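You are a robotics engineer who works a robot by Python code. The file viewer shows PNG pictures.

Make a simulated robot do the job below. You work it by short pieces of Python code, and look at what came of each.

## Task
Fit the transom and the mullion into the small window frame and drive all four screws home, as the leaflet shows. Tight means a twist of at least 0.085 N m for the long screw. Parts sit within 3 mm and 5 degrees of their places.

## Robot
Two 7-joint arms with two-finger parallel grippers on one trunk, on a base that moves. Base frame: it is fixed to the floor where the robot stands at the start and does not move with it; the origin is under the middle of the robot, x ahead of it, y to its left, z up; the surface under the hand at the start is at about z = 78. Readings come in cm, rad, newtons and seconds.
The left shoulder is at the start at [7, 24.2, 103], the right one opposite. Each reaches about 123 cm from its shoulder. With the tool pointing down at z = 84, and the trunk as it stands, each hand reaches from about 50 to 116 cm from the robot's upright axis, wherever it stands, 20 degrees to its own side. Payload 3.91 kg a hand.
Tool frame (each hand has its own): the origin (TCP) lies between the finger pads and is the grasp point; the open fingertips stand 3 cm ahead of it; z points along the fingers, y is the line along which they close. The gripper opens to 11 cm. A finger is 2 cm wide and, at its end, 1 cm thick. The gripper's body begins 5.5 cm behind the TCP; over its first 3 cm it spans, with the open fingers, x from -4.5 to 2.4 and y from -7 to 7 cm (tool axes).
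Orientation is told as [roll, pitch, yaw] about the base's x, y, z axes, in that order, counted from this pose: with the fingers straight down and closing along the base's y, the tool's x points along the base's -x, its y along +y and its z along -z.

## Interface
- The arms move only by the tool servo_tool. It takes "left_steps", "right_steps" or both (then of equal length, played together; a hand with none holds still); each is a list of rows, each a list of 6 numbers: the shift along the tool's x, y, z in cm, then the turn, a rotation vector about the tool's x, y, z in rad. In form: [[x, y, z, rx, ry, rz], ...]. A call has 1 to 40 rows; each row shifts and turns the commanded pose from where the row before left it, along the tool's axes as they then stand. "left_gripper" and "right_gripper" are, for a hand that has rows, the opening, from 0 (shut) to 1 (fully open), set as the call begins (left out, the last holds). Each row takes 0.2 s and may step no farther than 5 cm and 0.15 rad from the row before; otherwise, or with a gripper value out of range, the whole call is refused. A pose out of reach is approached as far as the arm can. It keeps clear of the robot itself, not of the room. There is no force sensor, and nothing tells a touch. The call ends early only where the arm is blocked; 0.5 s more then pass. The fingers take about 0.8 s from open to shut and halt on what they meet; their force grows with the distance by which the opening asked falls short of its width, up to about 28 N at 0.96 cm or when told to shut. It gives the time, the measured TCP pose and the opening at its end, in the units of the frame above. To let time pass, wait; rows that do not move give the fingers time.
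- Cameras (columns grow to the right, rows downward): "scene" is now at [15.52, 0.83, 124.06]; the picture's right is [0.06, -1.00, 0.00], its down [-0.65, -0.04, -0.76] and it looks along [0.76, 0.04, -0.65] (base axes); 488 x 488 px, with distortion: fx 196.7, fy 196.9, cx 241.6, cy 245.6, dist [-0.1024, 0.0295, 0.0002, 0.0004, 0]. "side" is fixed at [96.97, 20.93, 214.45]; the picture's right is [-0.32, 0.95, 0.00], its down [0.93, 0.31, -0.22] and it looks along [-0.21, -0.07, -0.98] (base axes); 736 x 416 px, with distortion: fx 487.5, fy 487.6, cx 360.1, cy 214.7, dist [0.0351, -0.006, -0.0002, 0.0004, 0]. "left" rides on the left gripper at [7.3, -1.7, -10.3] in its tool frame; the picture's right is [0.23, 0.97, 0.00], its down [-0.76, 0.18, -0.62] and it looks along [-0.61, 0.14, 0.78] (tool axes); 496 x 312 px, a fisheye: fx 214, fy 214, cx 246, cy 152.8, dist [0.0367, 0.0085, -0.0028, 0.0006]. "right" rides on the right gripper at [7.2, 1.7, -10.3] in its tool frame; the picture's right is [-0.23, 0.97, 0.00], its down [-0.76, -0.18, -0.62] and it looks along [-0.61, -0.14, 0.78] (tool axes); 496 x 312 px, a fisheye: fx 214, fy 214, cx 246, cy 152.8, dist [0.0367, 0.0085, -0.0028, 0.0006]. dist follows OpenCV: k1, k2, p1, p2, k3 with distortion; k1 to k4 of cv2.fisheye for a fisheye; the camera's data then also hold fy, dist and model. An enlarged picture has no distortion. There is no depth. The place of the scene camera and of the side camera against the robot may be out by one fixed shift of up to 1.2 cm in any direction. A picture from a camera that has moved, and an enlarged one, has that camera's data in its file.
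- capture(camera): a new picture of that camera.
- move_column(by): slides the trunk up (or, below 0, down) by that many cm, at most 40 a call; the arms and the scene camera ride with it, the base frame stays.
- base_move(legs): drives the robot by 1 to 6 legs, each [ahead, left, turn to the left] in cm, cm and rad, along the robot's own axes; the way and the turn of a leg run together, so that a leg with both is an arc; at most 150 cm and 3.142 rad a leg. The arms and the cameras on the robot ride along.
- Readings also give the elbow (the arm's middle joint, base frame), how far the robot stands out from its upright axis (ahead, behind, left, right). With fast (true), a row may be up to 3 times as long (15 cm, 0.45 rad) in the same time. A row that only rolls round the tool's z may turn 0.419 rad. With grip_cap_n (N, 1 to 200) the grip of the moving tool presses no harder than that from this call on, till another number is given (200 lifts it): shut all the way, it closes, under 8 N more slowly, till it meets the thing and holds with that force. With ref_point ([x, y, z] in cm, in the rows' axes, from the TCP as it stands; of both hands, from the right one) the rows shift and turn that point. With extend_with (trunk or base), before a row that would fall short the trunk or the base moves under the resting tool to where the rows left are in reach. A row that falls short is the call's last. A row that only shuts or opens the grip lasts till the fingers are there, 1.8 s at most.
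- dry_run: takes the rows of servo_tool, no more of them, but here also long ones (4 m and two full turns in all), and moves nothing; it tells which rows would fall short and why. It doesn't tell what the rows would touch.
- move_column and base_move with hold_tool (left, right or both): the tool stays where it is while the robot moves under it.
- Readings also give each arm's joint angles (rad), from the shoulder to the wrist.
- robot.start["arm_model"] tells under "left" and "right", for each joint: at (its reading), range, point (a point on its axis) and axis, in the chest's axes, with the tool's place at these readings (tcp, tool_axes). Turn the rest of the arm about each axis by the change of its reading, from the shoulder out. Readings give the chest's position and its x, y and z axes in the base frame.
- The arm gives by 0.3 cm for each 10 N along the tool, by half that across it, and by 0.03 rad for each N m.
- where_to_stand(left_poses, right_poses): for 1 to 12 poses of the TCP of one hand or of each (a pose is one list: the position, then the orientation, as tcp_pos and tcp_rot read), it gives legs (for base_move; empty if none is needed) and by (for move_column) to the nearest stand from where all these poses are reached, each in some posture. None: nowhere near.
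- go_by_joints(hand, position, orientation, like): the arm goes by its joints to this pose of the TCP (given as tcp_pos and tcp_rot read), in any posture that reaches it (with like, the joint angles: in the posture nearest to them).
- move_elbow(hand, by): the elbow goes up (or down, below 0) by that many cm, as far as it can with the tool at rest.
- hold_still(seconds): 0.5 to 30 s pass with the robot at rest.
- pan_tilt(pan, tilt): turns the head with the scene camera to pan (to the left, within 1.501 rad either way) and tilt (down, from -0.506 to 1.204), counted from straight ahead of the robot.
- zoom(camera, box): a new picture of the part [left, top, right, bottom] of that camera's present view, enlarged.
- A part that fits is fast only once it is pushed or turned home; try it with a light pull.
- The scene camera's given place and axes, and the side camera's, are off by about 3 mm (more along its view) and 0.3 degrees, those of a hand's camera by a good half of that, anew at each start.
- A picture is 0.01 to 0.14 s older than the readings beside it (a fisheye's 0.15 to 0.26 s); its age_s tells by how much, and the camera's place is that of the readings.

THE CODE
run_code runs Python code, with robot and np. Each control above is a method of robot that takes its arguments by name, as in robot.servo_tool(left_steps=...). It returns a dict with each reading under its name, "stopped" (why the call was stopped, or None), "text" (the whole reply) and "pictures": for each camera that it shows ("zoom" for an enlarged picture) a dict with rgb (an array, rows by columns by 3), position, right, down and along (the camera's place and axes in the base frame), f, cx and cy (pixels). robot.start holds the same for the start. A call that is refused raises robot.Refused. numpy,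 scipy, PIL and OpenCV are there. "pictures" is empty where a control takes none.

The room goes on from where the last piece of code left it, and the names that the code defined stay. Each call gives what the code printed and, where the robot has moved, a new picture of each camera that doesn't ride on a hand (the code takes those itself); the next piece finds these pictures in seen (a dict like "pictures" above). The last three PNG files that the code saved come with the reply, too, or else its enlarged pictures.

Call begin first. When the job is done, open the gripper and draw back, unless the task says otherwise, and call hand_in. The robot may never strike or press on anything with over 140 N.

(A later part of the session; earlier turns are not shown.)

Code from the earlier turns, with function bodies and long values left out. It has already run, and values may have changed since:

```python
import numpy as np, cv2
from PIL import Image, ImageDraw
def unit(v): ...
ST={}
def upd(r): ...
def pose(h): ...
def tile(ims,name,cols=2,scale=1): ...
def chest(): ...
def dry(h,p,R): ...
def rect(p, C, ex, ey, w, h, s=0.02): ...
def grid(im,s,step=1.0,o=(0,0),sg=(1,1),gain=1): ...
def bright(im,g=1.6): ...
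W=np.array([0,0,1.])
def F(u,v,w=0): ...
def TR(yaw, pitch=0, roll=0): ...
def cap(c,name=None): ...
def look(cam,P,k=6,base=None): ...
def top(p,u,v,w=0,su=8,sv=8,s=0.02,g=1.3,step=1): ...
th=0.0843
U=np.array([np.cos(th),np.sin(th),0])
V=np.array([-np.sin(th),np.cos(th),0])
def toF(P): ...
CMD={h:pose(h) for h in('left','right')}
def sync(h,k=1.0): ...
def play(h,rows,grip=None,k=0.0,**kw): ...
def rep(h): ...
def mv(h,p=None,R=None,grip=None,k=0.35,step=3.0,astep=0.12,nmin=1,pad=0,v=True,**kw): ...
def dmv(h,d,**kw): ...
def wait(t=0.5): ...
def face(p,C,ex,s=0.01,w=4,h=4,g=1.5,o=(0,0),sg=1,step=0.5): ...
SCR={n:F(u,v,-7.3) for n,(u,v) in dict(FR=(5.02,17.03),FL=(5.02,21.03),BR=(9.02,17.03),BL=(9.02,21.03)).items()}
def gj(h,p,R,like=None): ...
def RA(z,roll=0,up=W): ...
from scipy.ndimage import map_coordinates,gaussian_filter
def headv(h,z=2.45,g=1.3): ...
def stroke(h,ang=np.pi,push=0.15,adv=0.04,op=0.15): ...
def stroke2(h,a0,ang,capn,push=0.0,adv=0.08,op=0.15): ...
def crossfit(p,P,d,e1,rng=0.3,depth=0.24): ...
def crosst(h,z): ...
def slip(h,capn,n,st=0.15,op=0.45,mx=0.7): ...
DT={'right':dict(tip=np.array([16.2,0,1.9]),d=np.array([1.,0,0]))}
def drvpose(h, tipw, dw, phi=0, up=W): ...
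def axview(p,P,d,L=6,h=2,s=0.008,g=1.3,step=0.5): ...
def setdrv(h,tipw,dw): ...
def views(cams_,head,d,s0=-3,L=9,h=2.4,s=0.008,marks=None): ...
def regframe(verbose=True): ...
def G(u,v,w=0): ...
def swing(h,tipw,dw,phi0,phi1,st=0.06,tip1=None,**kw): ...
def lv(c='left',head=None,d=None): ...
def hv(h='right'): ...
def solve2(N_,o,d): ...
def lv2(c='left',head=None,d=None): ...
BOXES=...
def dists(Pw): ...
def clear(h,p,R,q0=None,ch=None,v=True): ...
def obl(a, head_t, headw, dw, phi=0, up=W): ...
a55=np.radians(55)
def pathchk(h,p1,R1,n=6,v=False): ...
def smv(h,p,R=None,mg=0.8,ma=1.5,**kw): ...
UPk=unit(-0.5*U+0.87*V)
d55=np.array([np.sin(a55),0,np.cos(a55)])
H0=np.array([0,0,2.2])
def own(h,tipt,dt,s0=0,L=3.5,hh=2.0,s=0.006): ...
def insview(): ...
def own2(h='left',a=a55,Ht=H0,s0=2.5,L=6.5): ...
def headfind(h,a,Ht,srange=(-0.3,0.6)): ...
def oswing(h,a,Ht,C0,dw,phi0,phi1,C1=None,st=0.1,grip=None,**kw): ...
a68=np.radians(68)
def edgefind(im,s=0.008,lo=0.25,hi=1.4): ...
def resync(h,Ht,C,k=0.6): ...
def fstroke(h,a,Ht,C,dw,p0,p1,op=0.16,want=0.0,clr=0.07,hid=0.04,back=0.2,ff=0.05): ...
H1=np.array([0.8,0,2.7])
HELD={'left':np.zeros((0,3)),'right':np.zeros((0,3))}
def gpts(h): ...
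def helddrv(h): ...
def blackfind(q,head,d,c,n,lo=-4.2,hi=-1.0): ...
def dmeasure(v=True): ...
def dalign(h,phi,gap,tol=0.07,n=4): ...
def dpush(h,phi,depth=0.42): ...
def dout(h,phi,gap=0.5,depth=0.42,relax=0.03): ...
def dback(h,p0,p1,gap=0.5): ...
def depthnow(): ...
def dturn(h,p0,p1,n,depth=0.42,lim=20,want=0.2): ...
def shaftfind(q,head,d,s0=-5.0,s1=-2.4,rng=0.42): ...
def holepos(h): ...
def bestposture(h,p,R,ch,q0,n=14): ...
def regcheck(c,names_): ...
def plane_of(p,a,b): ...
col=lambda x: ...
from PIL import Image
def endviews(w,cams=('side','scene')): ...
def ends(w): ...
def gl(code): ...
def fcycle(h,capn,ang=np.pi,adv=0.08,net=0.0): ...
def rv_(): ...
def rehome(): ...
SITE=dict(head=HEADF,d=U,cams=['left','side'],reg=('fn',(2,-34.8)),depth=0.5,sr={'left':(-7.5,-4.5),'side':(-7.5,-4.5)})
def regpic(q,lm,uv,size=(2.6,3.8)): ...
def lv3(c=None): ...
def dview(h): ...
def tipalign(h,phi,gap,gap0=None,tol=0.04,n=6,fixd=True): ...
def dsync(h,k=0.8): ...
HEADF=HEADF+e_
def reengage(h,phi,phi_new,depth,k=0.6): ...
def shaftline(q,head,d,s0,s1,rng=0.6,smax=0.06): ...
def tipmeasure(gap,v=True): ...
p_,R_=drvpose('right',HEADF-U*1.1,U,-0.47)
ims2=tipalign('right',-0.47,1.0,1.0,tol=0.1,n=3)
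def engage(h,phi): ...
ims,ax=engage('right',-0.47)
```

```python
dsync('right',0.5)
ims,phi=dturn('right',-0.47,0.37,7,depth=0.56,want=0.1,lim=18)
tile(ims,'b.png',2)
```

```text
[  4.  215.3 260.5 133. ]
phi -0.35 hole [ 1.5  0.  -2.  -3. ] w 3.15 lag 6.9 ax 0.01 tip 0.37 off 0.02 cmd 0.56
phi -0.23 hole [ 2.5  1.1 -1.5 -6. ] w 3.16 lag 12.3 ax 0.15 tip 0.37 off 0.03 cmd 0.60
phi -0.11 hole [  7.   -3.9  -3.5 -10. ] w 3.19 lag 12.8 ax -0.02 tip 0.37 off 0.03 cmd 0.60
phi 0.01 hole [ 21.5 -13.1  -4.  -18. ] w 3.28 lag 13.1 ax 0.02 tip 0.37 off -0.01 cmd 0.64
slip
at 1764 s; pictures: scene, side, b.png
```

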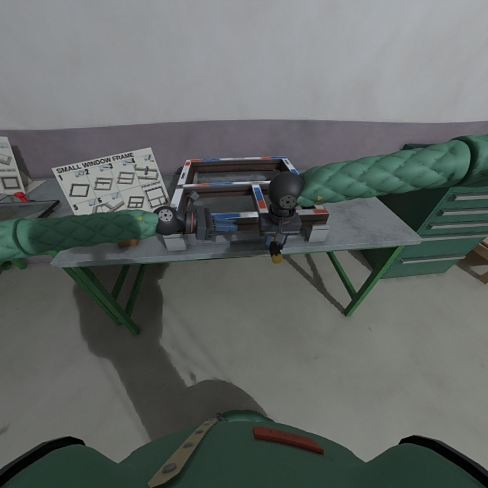

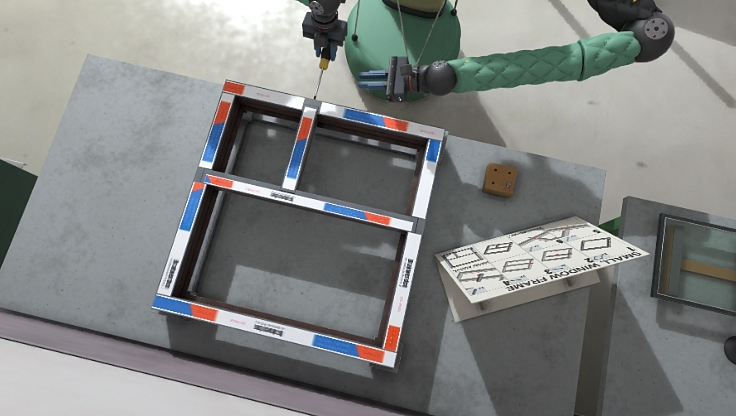

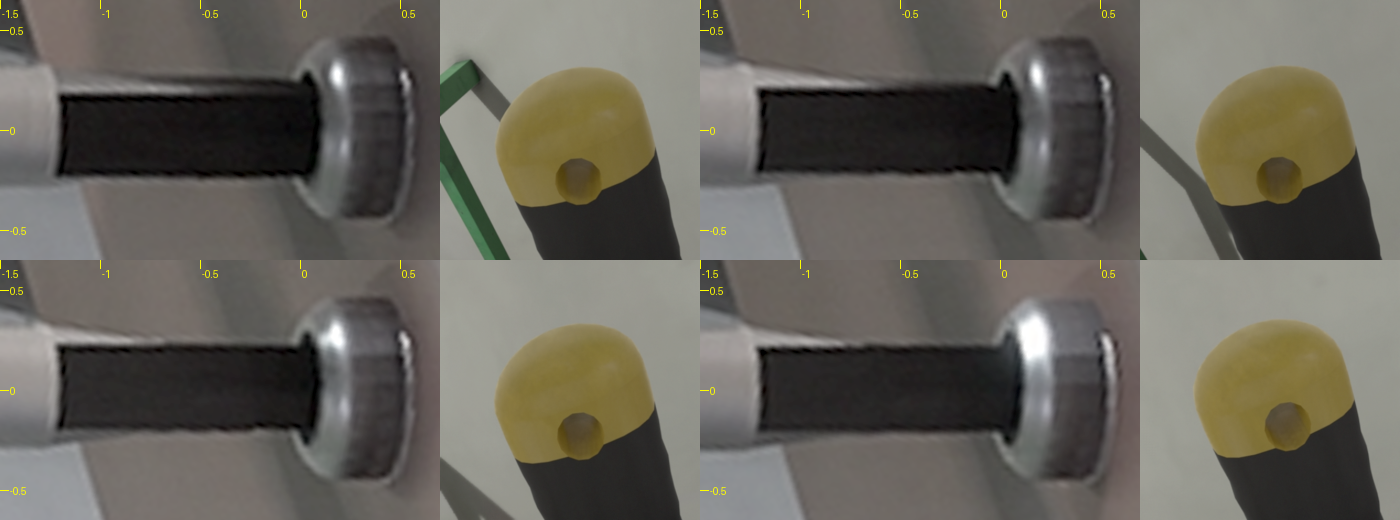

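```python
phi=dout('right',phi,gap=1.5,depth=0.64,relax=0.03);wait()
im1=lv3();print(ST['right_grip_width'])
p_,R_=drvpose('right',HEADF-U*5,U,0);mv('right',p_,R_,step=1,k=0.4)
smv('left',F(-14,-8,12),RA(unit(-V*0.85+U*0.2-W*0.45)))
smv('right',CMD['right'][0]+W*16,step=1.5);wait()
p_,R_=CMD['right'];t_=p_+R_@DT['right']['tip'];d_=R_@DT['right']['d']
ims,N_=views(['side','left'],t_,d_,-6,16,5,0.016);tile(ims,'b.png',1);Image.fromarray(im1).save('c.png');print(ST['right_grip_width'])
```

```text
3.28
right F [-20.244 -37.198   0.86 ] meas-cmd(F) [0.059 0.002 0.011] [-6.317 -1.529 -5.407] w 3.28 J [ 1.915  0.763 -1.951  2.37  -1.665  1.29  -1.588] t 1768.0
path: ik 0.00 hand 3.1 arm 9.4
left F [-14.015  -7.788  12.07 ] meas-cmd(F) [-0.015  0.212  0.07 ] [-7.173 -0.267 -7.859] w 1.65 J [ 1.967  1.302 -2.004  2.353 -1.016  0.421 -0.59 ] t 1770.4
path: ik 0.00 hand 9.6 arm 26.7
right F [-20.306 -37.223  17.   ] meas-cmd(F) [-0.027 -0.023  0.146] [-3.79  -0.917 -3.244] w 3.28 J [ 2.115  0.789 -1.798  2.314 -1.34   1.419 -1.707] t 1773.4
side n [ 0.003  0.971 -0.24 ] cam [ 55.744 -10.379 123.904]
left n [-0.002 -0.249  0.969] cam [-13.771  -1.71   23.524]
3.28
at 1774 s; pictures: scene, side, b.png, c.png
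```

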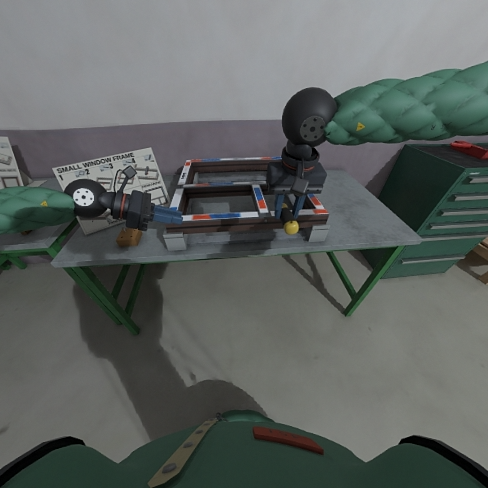

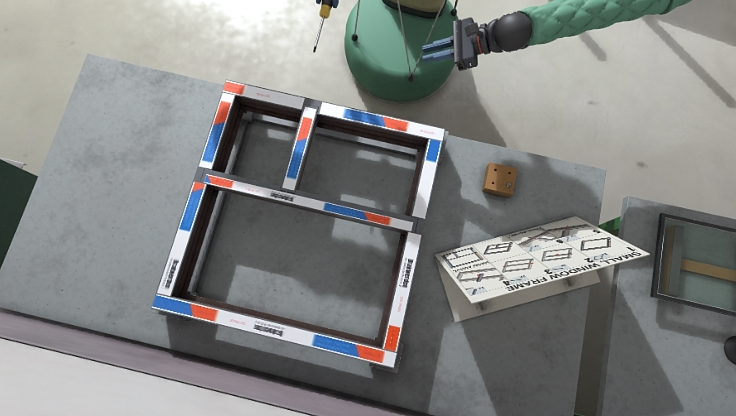

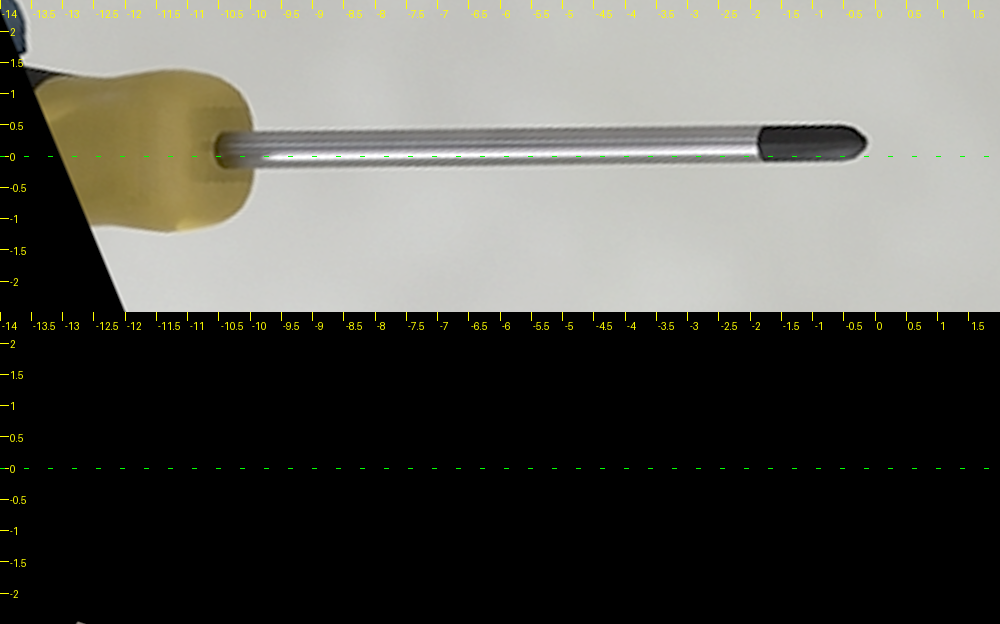

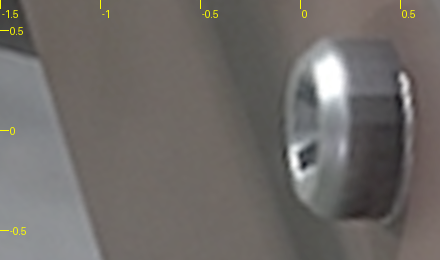

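```python
smv('left',F(-16,-4,20),RA(unit(-V*0.75+U*0.3-W*0.55)))
smv('right',F(-10,-48,18),TR(th-np.pi/2),astep=0.08,step=2)
r=robot.base_move(legs=[[25,0,0]]);upd(r);print(r['stopped'],r['robot x, y, heading'])
wait();sync('left');sync('right');helddrv('right')
smv('right',F(45,-33,14),TR(th-np.pi/2),step=2)
wait()
q=look('scene',F(45,-38,9),4);Image.fromarray(face(q,F(45,-38,9),-V,0.03,26,18,1.5,(38,9),step=1)).save('c.png');print(ST['right_grip_width'])
```

```text
path: ik 0.00 hand 15.2 arm 24.9
left F [-15.922  -3.994  20.03 ] meas-cmd(F) [0.078 0.006 0.03 ] [-5.043 -0.813 -0.259] w 1.65 J [ 2.22   1.379 -2.002  2.405 -1.215  0.649 -0.154] t 1775.3
path: ik 0.00 hand 17.0 arm 32.8
right F [ -9.99 -48.04  17.96] meas-cmd(F) [ 0.01 -0.04 -0.04] [2.998 3.002 1.501] w 3.28 J [ 2.166  0.866 -1.953  2.035 -1.199  1.48  -0.579] t 1779.7
None [-6.78, -1.01, -0.008]
path: ik 0.00 hand 11.3 arm 24.8
right F [ 44.98  -32.905  14.09 ] meas-cmd(F) [-0.02   0.095  0.09 ] [-1.005  2.998  3.495] w 3.25 J [ 1.908  0.276 -1.908  1.171 -1.18   1.478 -0.838] t 1787.4
3.25
at 1788 s; pictures: scene, side, c.png
```

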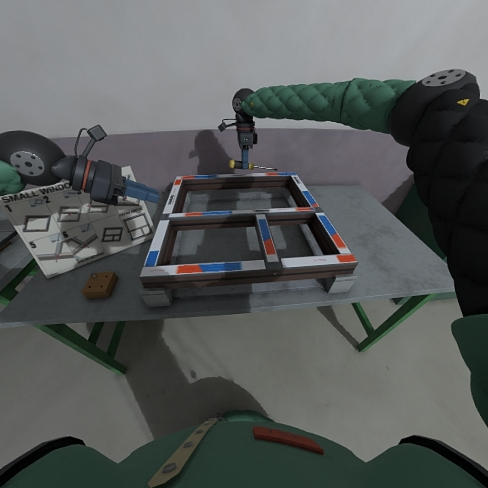

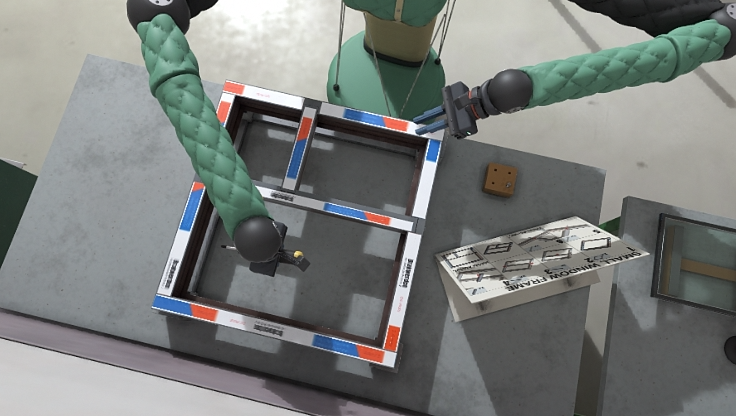

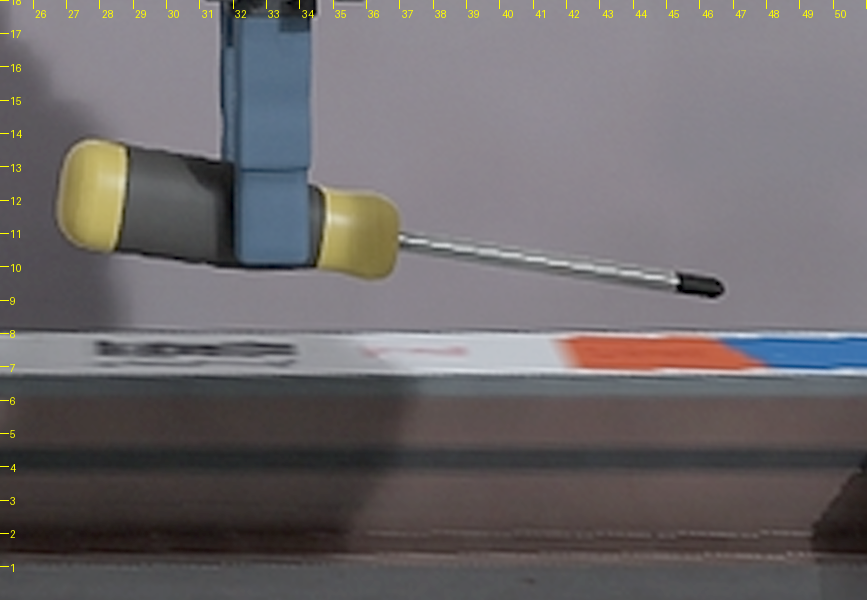

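```python
smv('right',F(45,-33,-5),TR(th-np.pi/2),step=1.5)
mv('right',F(45,-33,-8.95),TR(th-np.pi/2),step=0.4,pad=2)
play('right',[[0.]*6]*6,0.45,grip_cap_n=200);wait();HELD['right']=np.zeros((0,3))
dmv('right',(0,0,24),step=2.5)
smv('right',F(12,-72,24),TR(th-np.pi/2),grip=0)
q=look('side',F(45,-37,-11.2),4);Image.fromarray(top(q,45,-37,-11.15,su=8,sv=24,s=0.02)).save('d.png')
regframe()
q=look('side',F(30,-37,-1.5),6);Image.fromarray(face(q,G(29.95,-37,-1.55),V,0.008,6,5,1.5,(0,0))).save('c.png')
```

```text
path: ik 0.00 hand 3.1 arm 12.1
right F [ 45.021 -32.888  -4.9  ] meas-cmd(F) [0.021 0.112 0.1  ] [2.    0.    0.496] w 3.25 J [ 1.737  0.269 -1.984  1.199 -1.281  1.283 -0.801] t 1791.1
right F [ 45.087 -33.064  -8.76 ] meas-cmd(F) [ 0.087 -0.064  0.19 ] [2.    0.    0.496] w 3.25 J [ 1.693  0.264 -1.995  1.185 -1.306  1.25  -0.803] t 1793.5
right F [ 45.085 -32.964  15.13 ] meas-cmd(F) [0.055 0.059 0.013] [-0.701  2.     0.323] w 4.96 J [ 1.922  0.274 -1.915  1.166 -1.166  1.482 -0.84 ] t 1798.2
path: ik 0.00 hand 22.2 arm 28.3
right F [ 11.666 -71.928  23.96 ] meas-cmd(F) [-0.334  0.072 -0.04 ] [ 3.004 -2.996  2.492] w 0.0 J [ 2.278  1.194 -1.965  1.955 -1.243  1.719 -0.922] t 1802.9
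frame shift [ 0.097 -0.092  0.   ] 10 0.0437210406168501
at 1803 s; pictures: scene, side, d.png, c.png
```

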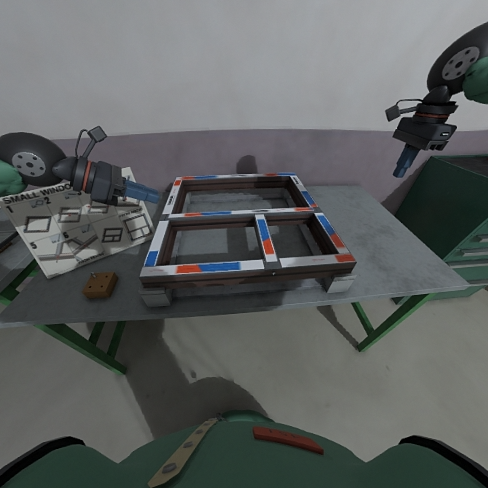

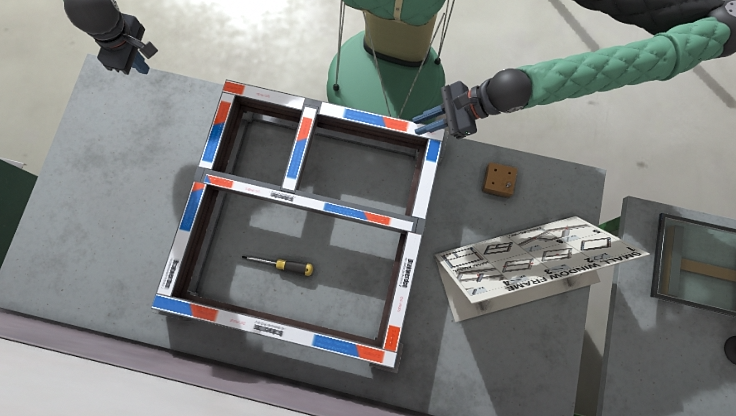

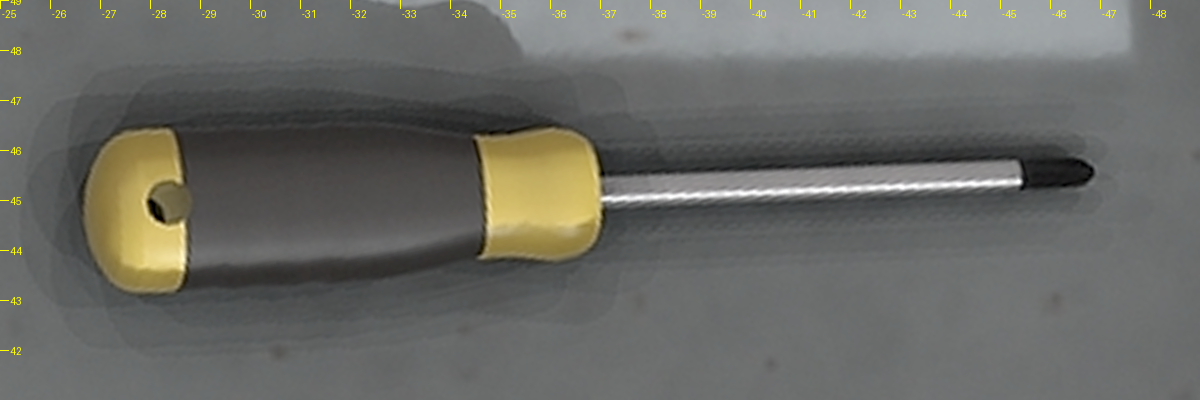

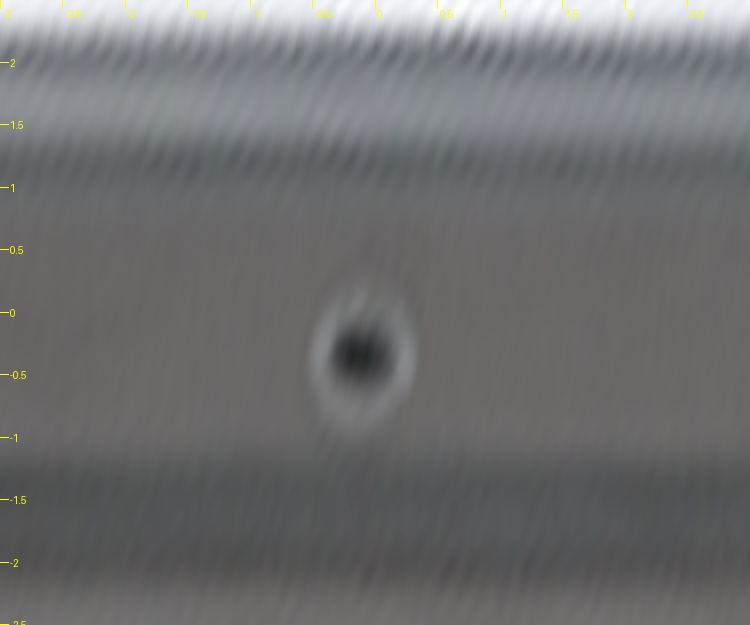

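```python
HR=F(30.1,-37.1,-1.55)
BOXES['driver']=([43,-47.2,-13],[46.6,-26.5,-9.5])
pk,Rk=obl(a55,H0,SCR['BL'],-W,0,UPk)
print(np.round(np.array([U,V,W])@Rk,2),toF(pk))
print('path to pick');pathchk('left',pk-Rk[:,2]*6+W*6,Rk,v=True);print(dry('left',pk-Rk[:,2]*6+W*6,Rk))
cc_,Rc_=chest()
for sh in([5,-15,0],[5,-15,10],[5,-25,5],[5,0,5]):
    ch_=(cc_+np.array(sh),Rc_);q=np.array([1.9,0.3,-1.9,1.3,1.8,-1.6,1.3]);print(sh)
    q,*_=clear('left',*obl(a55,H0,HR+U*6,-U,0),q,ch_)
    for ph in(0,0.5,1.0,-0.3):
        q,*_=clear('left',*obl(a68,H1,HR+U*0.8,-U,ph),q,ch_)
```

```text
[[-0.29  0.87  0.41]
 [ 0.5   0.5  -0.71]
 [-0.82  0.   -0.57]] [ 8.122 22.592 -6.038]
path to pick
q [ 2.175  1.493 -2.014  2.372 -1.151  0.731 -0.846] e0.00 hand front 15.7 arm front 25.9
q [ 2.167  1.608 -2.035  2.353 -1.135  0.812 -1.48 ] e0.00 hand front 16.8 arm front 26.5
q [ 2.178  1.72  -2.07   2.325 -1.133  0.881 -2.108] e0.00 hand block 16.8 arm block 25.0
q [ 2.219  1.83  -2.124  2.282 -1.134  0.947 -2.737] e0.00 hand block 13.9 arm block 23.2
q [ 2.937  2.224 -2.497  2.288 -1.443  1.464 -2.972] e5.60 hand block 14.4 arm table 18.1
q [ 0.097  2.183 -0.774  2.141 -2.795 -0.638 -2.151] e0.00 hand table 13.5 arm leaf 20.1
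path: ik 5.60 hand 13.5 arm 18.1
left hand would fall short: row 1 (row 1: joint 1, 7 at its end (1 is at the shoulder); short by 8.0 cm and 0.646 rad; another posture of the arm reaches the last pose; with extend_with the robot looks for a place from which the rows are in reach)
[5, -15, 0]
q [ 1.638  0.439 -1.788  1.276  2.17  -1.789  0.921] e0.00 hand transom 10.5 arm transom 13.1
q [ 1.687  0.538 -1.789  1.546  2.015 -1.603  1.054] e0.00 hand transom 7.1 arm transom 14.3
q [ 1.536  0.695 -1.614  1.601  2.153 -1.348  0.805] e0.00 hand transom 3.4 arm transom 10.8
q [ 1.287  0.779 -1.378  1.603  2.375 -1.189  0.467] e0.00 hand transom 2.5 arm left 3.0
q [ 1.717  0.433 -1.855  1.492  1.948 -1.791  1.17 ] e0.00 hand transom 4.9 arm transom 14.0
[5, -15, 10]
q [ 1.544  0.416 -1.831  1.236  2.112 -1.703  0.867] e0.00 hand transom 10.5 arm back 14.1
q [ 1.592  0.519 -1.841  1.518  1.945 -1.505  1.022] e0.00 hand transom 7.1 arm transom 15.1
q [ 1.438  0.678 -1.657  1.565  2.094 -1.267  0.736] e0.00 hand transom 3.4 arm transom 12.1
q [ 1.177  0.751 -1.395  1.541  2.334 -1.158  0.359] e0.00 hand transom 2.5 arm transom 4.8
q [ 1.605  0.417 -1.88   1.46   1.86  -1.711  1.156] e0.00 hand transom 4.9 arm transom 14.4
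[5, -25, 5]
q [ 1.616  0.556 -1.85   1.298  2.119 -1.767  0.801] e0.00 hand transom 10.5 arm back 14.1
q [ 1.662  0.67  -1.848  1.573  1.961 -1.575  0.937] e0.00 hand transom 7.1 arm transom 14.7
q [ 1.514  0.815 -1.676  1.589  2.16  -1.357  0.649] e0.00 hand transom 3.4 arm transom 11.6
q [ 1.241  0.884 -1.402  1.551  2.417 -1.268  0.307] e0.00 hand transom 2.5 arm transom 4.5
q [ 1.65   0.58  -1.849  1.539  1.834 -1.786  1.084] e0.00 hand transom 4.9 arm transom 14.0
[5, 0, 5]
q [ 1.555  0.209 -1.756  1.123  2.152 -1.735  0.993] e0.00 hand transom 10.5 arm transom 13.8
q [ 1.609  0.299 -1.773  1.41   1.997 -1.54   1.148] e0.00 hand transom 7.1 arm transom 14.8
q [ 1.457  0.47  -1.592  1.516  2.063 -1.257  0.92 ] e0.00 hand transom 3.4 arm transom 11.2
q [ 1.214  0.559 -1.36   1.545  2.232 -1.071  0.567] e0.00 hand transom 2.5 arm left 3.0
q [ 1.643  0.184 -1.85   1.317  1.967 -1.744  1.242] e0.00 hand transom 4.9 arm transom 14.3
at 1803 s; pictures: scene, side
```

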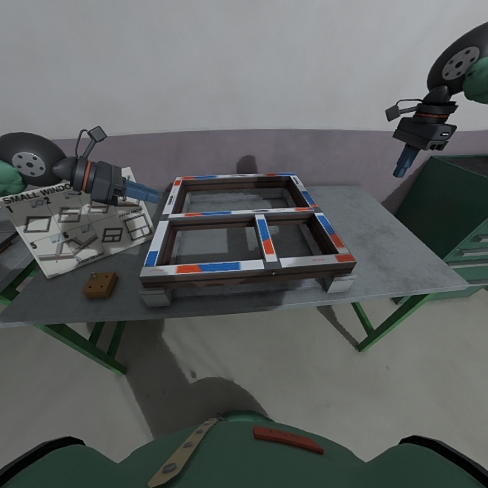

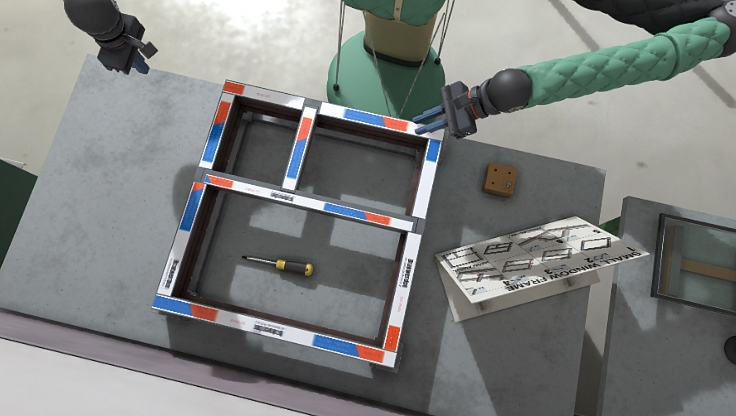

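```python
pA=pk-Rk[:,2]*4+W*20
ql,e_,g_,a_=clear('left',pA,Rk,np.array([2.1,1.5,-2.0,2.2,1.9,-0.7,0.0]))
gj('left',pA,Rk,ql)
smv('left',pk-Rk[:,2]*5+W*2,Rk,grip=0.2,step=2)
smv('left',pk-Rk[:,2]*3.0,Rk,step=1,pad=1,k=0.6);wait()
Hn=np.array([0,0,5.2])
im,n=own('left',Hn,d55,1.0,4.5,2.4)
ims,N_=views(['side','scene'],SCR['BL'],-W,0.5,4.5,2.4,0.006)
tile([im]+ims,'b.png',1);print(n)
```

```text
q [ 2.206  1.899 -1.919  2.151  2.154 -1.134 -0.716] e0.00 hand leaf 20.5 arm leaf 26.3
left F [ 6.571 25.386 16.16 ] meas-cmd(F) [ 0.082 -0.047 -0.096] [ 2.533 -0.532  2.334] w 1.65 J [ 2.005  1.894 -1.756  2.169  2.199 -1.08  -0.75 ] t 1809.6
path: ik 0.00 hand 8.9 arm 17.0
left F [ 5.998 26.198 -1.16 ] meas-cmd(F) [-0.084  0.054  0.01 ] [-0.339  2.454 -1.398] w 2.14 J [ 1.901  1.93  -2.033  2.149  2.182 -0.853 -1.045] t 1811.8
path: ik 0.00 hand 5.8 arm 13.9
left F [ 6.765 24.708 -4.31 ] meas-cmd(F) [-0.133 -0.016  0.007] [-0.339  2.454 -1.398] w 2.14 J [ 1.911  1.897 -2.122  2.143  2.168 -0.778 -1.073] t 1813.0
side n [0.558 0.83  0.   ] cam [ 55.744 -10.379 123.904]
scene n [ 0.728 -0.685  0.   ] cam [-34.235 -24.965  41.897]
[ 0.056  0.995 -0.08 ]
at 1814 s; pictures: scene, side, b.png
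```

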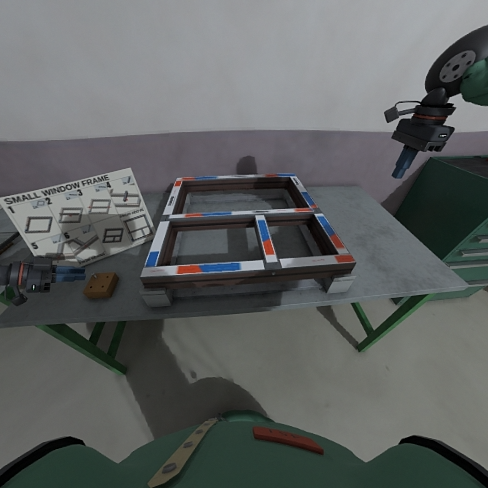

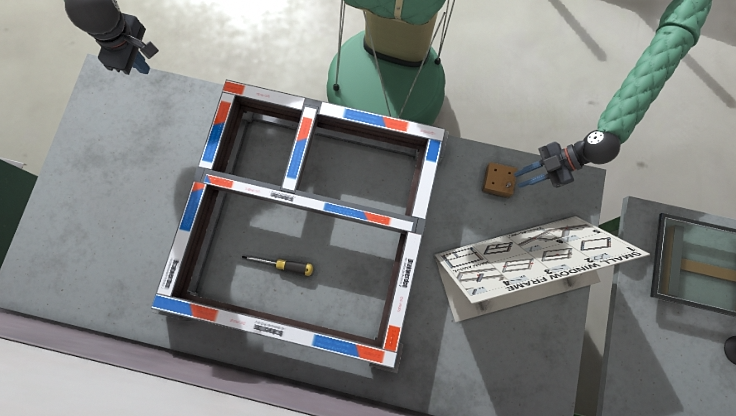

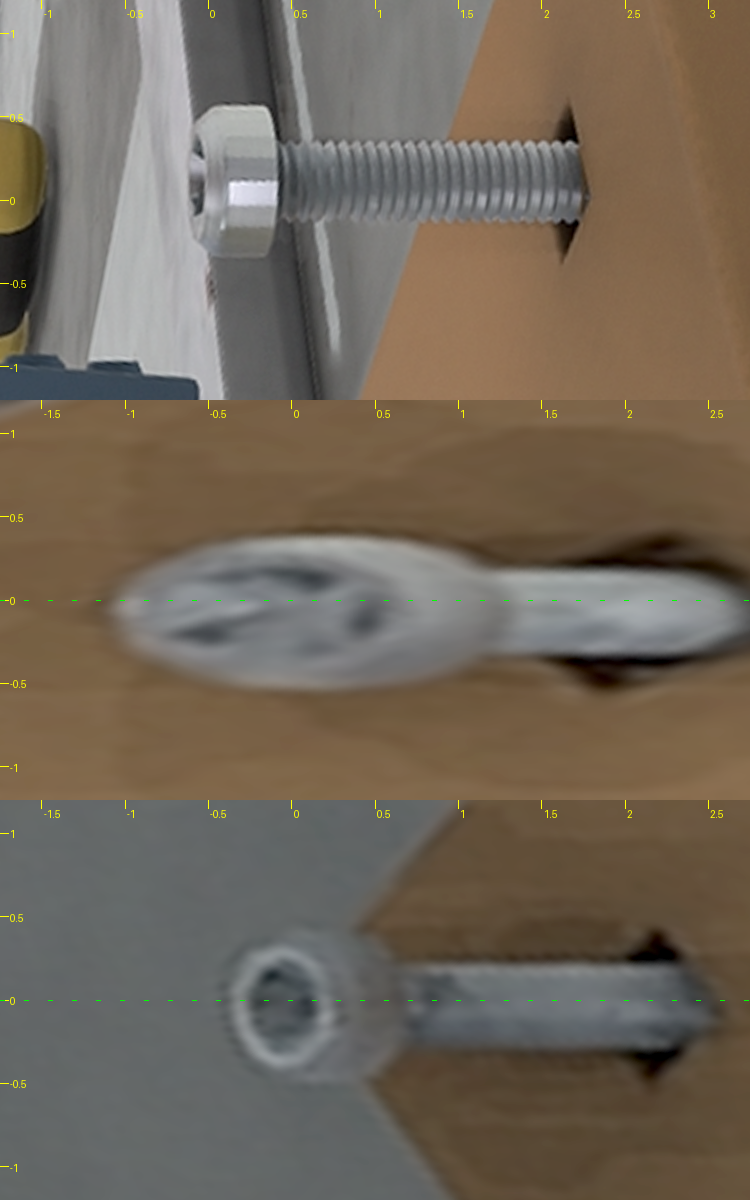

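```python
play('left',[[0,0.1,0.75,0,0,0]]+[[0,0,0.75,0,0,0]]*3+[[0.]*6]);wait();rep('left')
c,m,sc,n,im=headfind('left',a55,H0);print(c,m,sc)
ims,N_=views(['side','scene'],SCR['BL'],-W,0.5,4.5,2.4,0.006)
tile([own('left',H0,d55,1.0,4.5,2.4)[0]]+ims,'b.png',1)
```

```text
left F [ 8.083 22.609 -6.13 ] meas-cmd(F) [-0.042 -0.022 -0.095] [0.151 0.484 0.26 ] w 2.14 J [ 1.897  1.841 -2.164  2.143  2.164 -0.698 -1.072] t 1815.3
0.04000000000000031 0.11600000000000038 0.1200000000000001
side n [0.558 0.83  0.   ] cam [ 55.744 -10.379 123.904]
scene n [ 0.729 -0.685  0.   ] cam [-34.205 -24.967  41.886]
at 1815 s; pictures: scene, side, b.png
```

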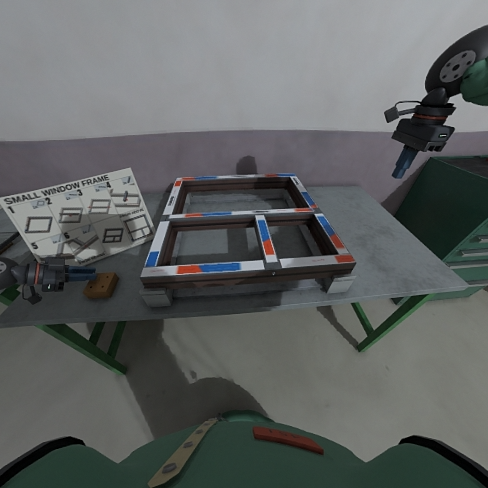

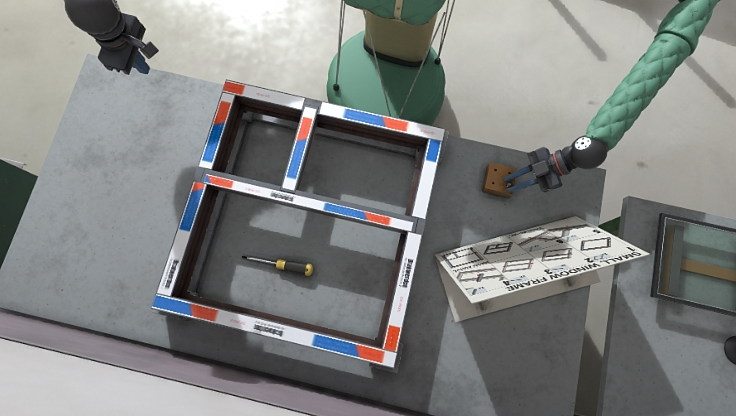

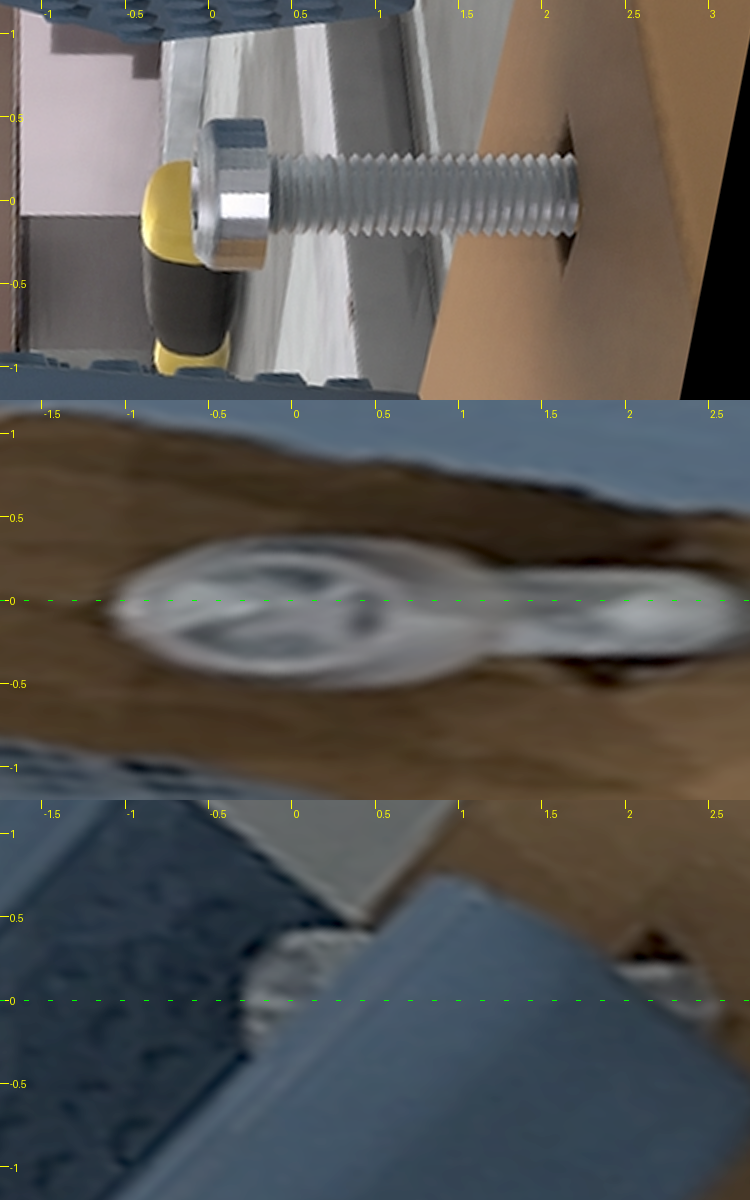

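```python
play('left',[[0,0.03,0,0,0,0]])
play('left',[[0.]*6]*6,0,grip_cap_n=200);print(ST['left_grip_width'])
dmv('left',(0,0,3.8),step=0.4)
HELD['left']=np.array([H0+d55*3,H0+d55*5.4])
dmv('left',(0,0,16),step=2,pad=1);wait()
p_,R_=pose('left')
ims,N_=views(['side','scene'],p_+R_@H0,R_@d55,2.5,6.5,1.8,0.008)
tile([own2()]+ims,'b.png',1);print(ST['left_grip_width'])
```

```text
0.78
left F [ 8.301 22.581 -2.22 ] meas-cmd(F) [ 0.15  -0.066  0.015] [ 0.155  2.477 -1.195] w 0.78 J [ 1.887  1.854 -2.061  2.164  2.155 -0.763 -0.993] t 1819.7
left F [ 8.183 22.731 13.88 ] meas-cmd(F) [0.033 0.085 0.115] [-2.155  0.474  2.621] w 0.78 J [ 1.93   1.85  -1.759  2.187  2.185 -0.984 -0.749] t 1821.8
side n [ 0.565  0.825 -0.003] cam [ 55.744 -10.379 123.904]
scene n [ 0.729 -0.685  0.   ] cam [-34.215 -24.967  41.636]
0.78
at 1822 s; pictures: scene, side, b.png
```

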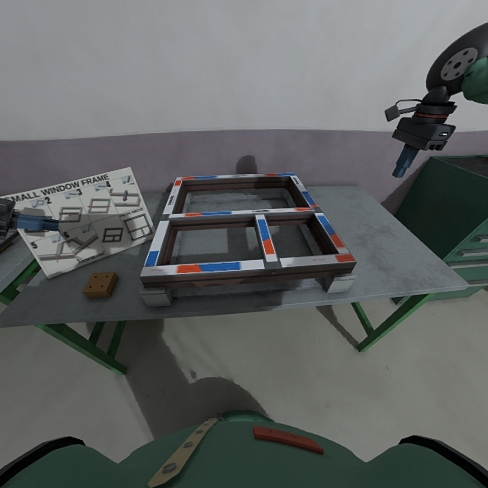

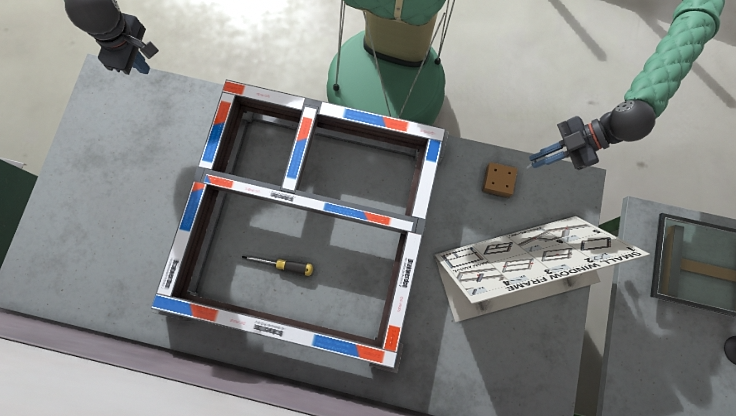

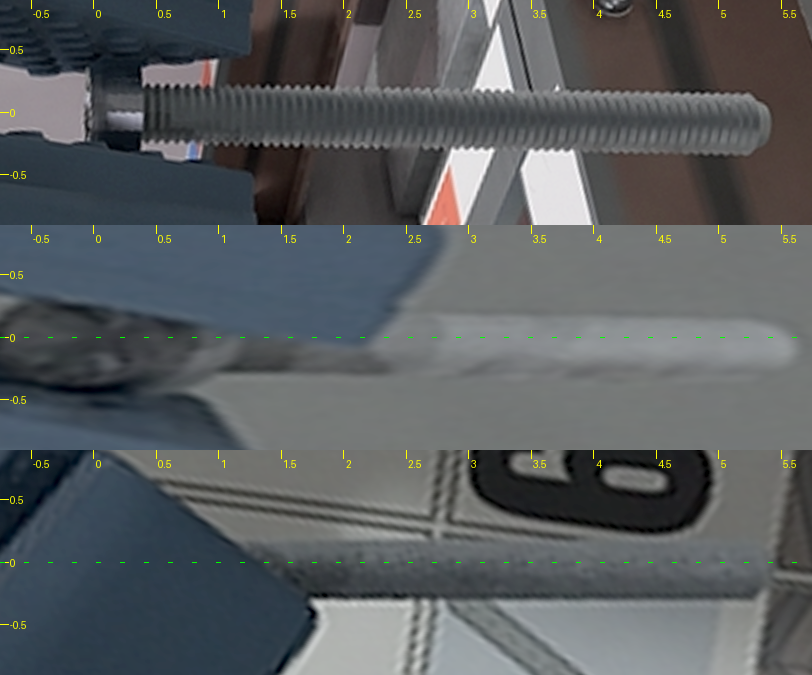

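```python
smv('left',F(12,0,20),TR(th-0.5,-0.3),astep=0.08,step=2)
smv('left',F(18,-18,18),TR(th),astep=0.08,step=2)
r=robot.base_move(legs=[[5,0,0.008]]);upd(r);print(r['stopped'],r['robot x, y, heading'])
r=robot.move_column(by=7,hold_tool='both');upd(r);print(r['stopped'],r['chest position'])
wait();sync('left');sync('right')
p_,R_=obl(a55,H0,HR+U*8+W*12,-U,0);smv('left',p_,R_,astep=0.08,step=2)
p_,R_=obl(a55,H0,HR+U*7.5,-U,0);smv('left',p_,R_,step=1.5,pad=1,k=0.5)
Ro=RA(unit(V*0.92-U*0.1-W*0.36));po=F(35.0,-51,6.5)
pathchk('right',F(33,-58,16),Ro,v=True);print(dry('right',F(33,-58,16),Ro));clear('right',po,Ro)
```

```text
path: ik 0.00 hand 13.2 arm 27.9
left F [11.903 -0.234 20.13 ] meas-cmd(F) [-0.097 -0.234  0.13 ] [-2.039  2.249  1.815] w 0.78 J [ 1.997  1.208 -1.634  2.29   1.714 -1.485  0.684] t 1825.2
path: ik 0.00 hand 13.3 arm 29.9
left F [ 18.107 -17.909  18.09 ] meas-cmd(F) [0.107 0.091 0.09 ] [ 0.999 -2.001 -1.299] w 0.78 J [ 1.965  0.742 -1.71   2.009  1.876 -1.564  1.33 ] t 1828.4
None [-2.01, -0.58, 0.007]
None [-0.76, -1.1, 118.59]
path: ik 0.00 hand 10.8 arm 19.5
left F [ 39.219 -37.185  12.35 ] meas-cmd(F) [-0.143 -0.085  0.098] [-5.754 -4.853 -0.299] w 0.78 J [ 1.655  0.211 -1.709  1.131  2.206 -1.815  1.028] t 1835.7
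path: ik 0.00 hand 2.2 arm 13.3
left F [ 38.762 -37.247   0.27 ] meas-cmd(F) [-0.1   -0.147  0.018] [-5.746 -2.853 -0.293] w 0.78 J [ 1.545  0.202 -1.761  1.117  2.135 -1.716  0.976] t 1838.8
q [ 2.142  1.19  -1.998  1.938 -1.176  1.491 -0.97 ] e0.00 hand right 29.2 arm right 37.3
q [ 2.062  1.166 -1.967  1.871 -1.026  1.378 -1.054] e0.00 hand right 27.0 arm right 35.3
q [ 1.969  1.138 -1.927  1.802 -0.863  1.285 -1.159] e0.00 hand right 23.8 arm right 32.7
q [ 1.863  1.103 -1.876  1.732 -0.688  1.217 -1.282] e0.00 hand right 20.5 arm right 29.4
q [ 1.748  1.06  -1.813  1.658 -0.507  1.179 -1.414] e0.00 hand right 17.1 arm right 25.6
q [ 1.628  1.008 -1.741  1.579 -0.328  1.173 -1.547] e0.00 hand right 13.9 arm right 21.1
path: ik 0.00 hand 13.9 arm 21.1
every row is in reach
q [ 1.406  0.904 -1.598  1.548 -0.443  1.08  -1.552] e0.00 hand right 4.3 arm right 9.4
at 1839 s; pictures: scene, side
```

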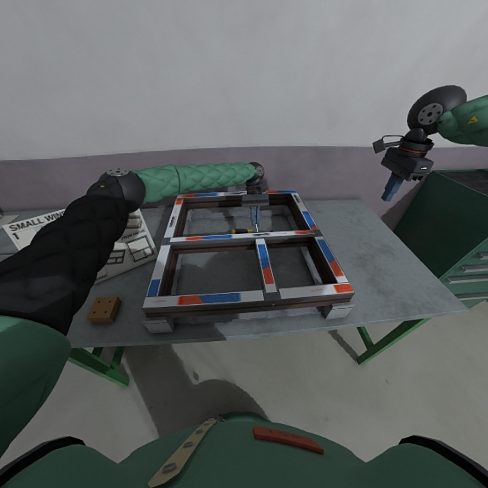

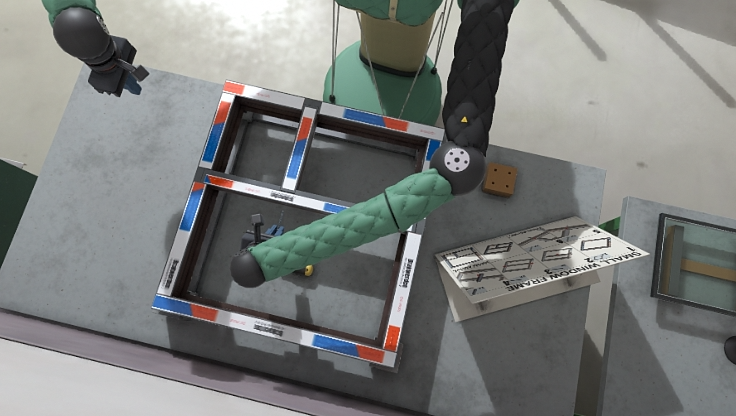

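```python
smv('right',F(33,-60,16),Ro)
smv('right',F(35.0,-53,5.5),Ro);wait();sync('right')
ims,N_=views(['left','right','side'],HR,-U,-3,9,2.4,0.008)
tile(ims,'b.png',1)
Image.fromarray(cv2.resize(bright(cap('right'),1.3),(992,624))).save('c.png')
```

```text
path: ik 0.00 hand 14.4 arm 22.2
right F [ 32.977 -59.87   16.11 ] meas-cmd(F) [-0.023  0.13   0.11 ] [-3.615 -1.863 -1.499] w 0.0 J [ 1.665  1.038 -1.775  1.59  -0.316  1.185 -1.566] t 1841.9
path: ik 0.00 hand 3.3 arm 9.6
right F [ 34.884 -53.086   5.57 ] meas-cmd(F) [-0.116 -0.086  0.07 ] [-0.632 -1.531  1.498] w 0.0 J [ 1.539  0.927 -1.794  1.559 -0.314  1.065 -1.667] t 1843.5
left n [-0.     0.994  0.108] cam [ 38.567 -38.696  13.128]
right n [-0.     0.612  0.791] cam [ 37.345 -59.722  15.94 ]
side n [-0.     0.978 -0.208] cam [ 55.744 -10.379 123.904]
at 1844 s; pictures: scene, side, b.png, c.png
```

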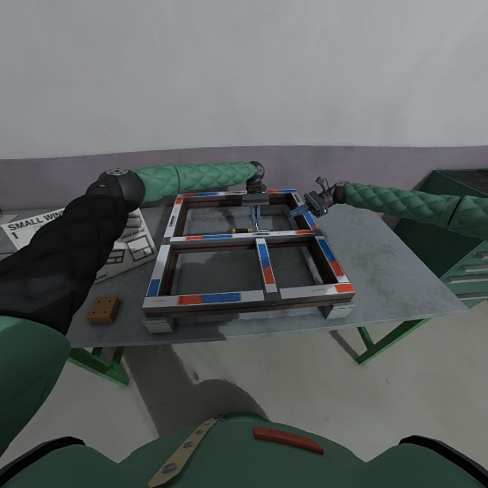

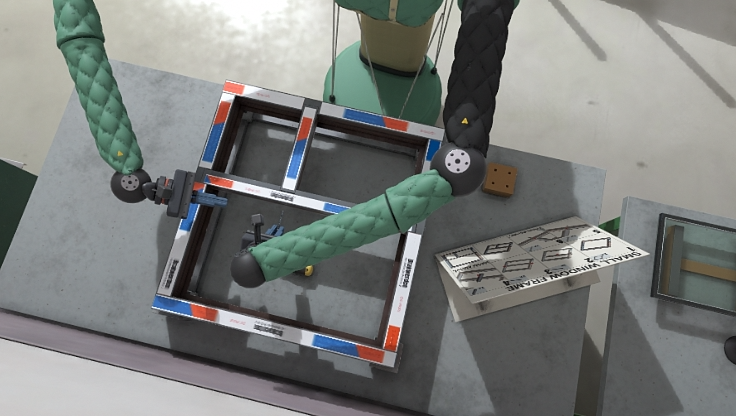

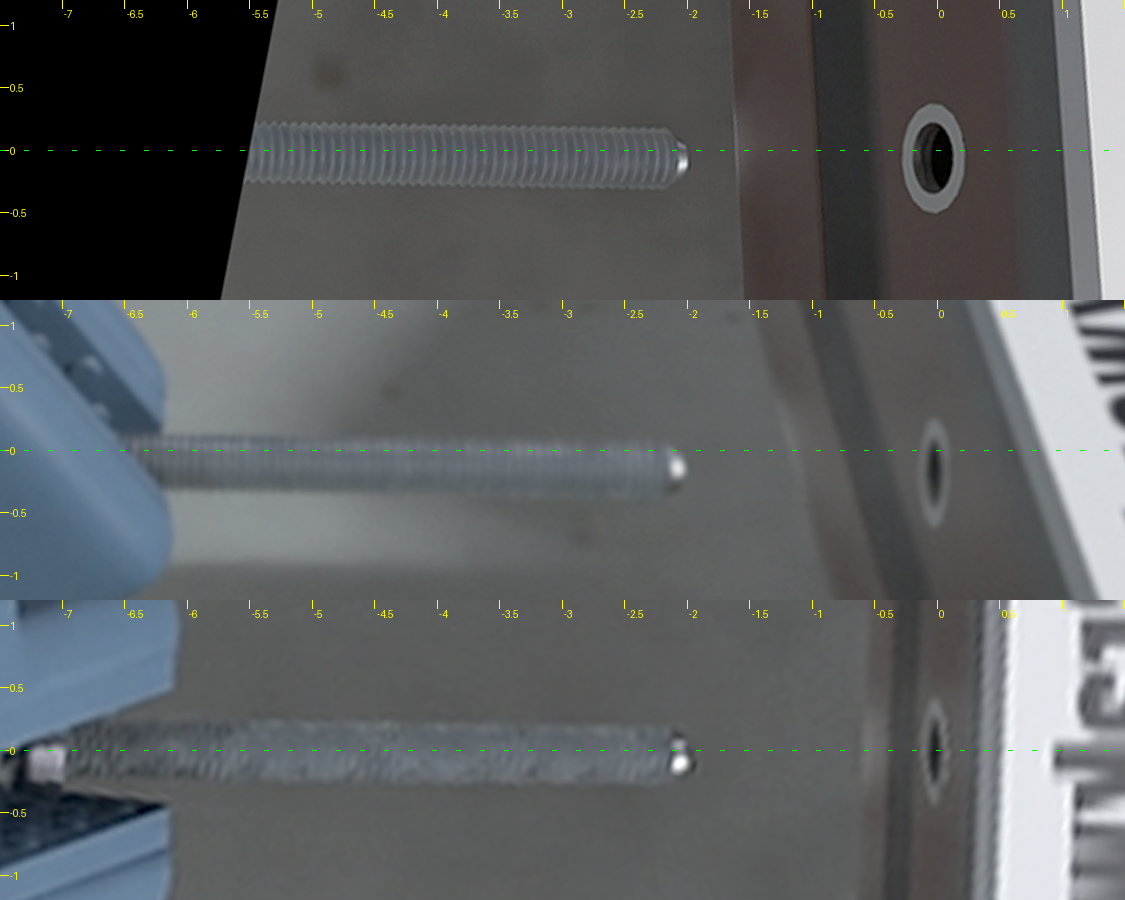

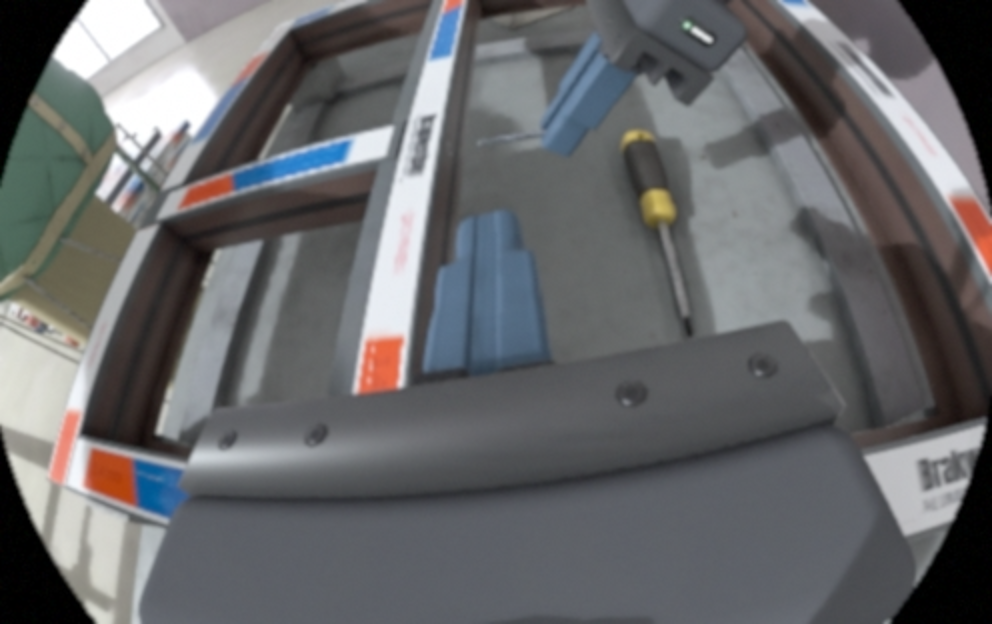

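```python
dmv('left',(-1.65,0,0),step=0.4,pad=1);wait()
ims,N_=views(['left','right','side'],HR,-U,-1.5,5,1.6,0.005)
tile(ims,'b.png',1)
```

```text
left F [ 37.142 -37.059   0.33 ] meas-cmd(F) [-0.02   0.114  0.069] [-1.222  1.568 -0.288] w 0.78 J [ 1.538  0.222 -1.756  1.176  2.128 -1.695  1.011] t 1845.3
left n [0.    0.994 0.108] cam [ 36.87  -38.714  13.298]
right n [0.    0.612 0.791] cam [ 37.323 -59.74   15.95 ]
side n [-0.     0.978 -0.208] cam [ 55.744 -10.379 123.904]
at 1846 s; pictures: scene, side, b.png
```

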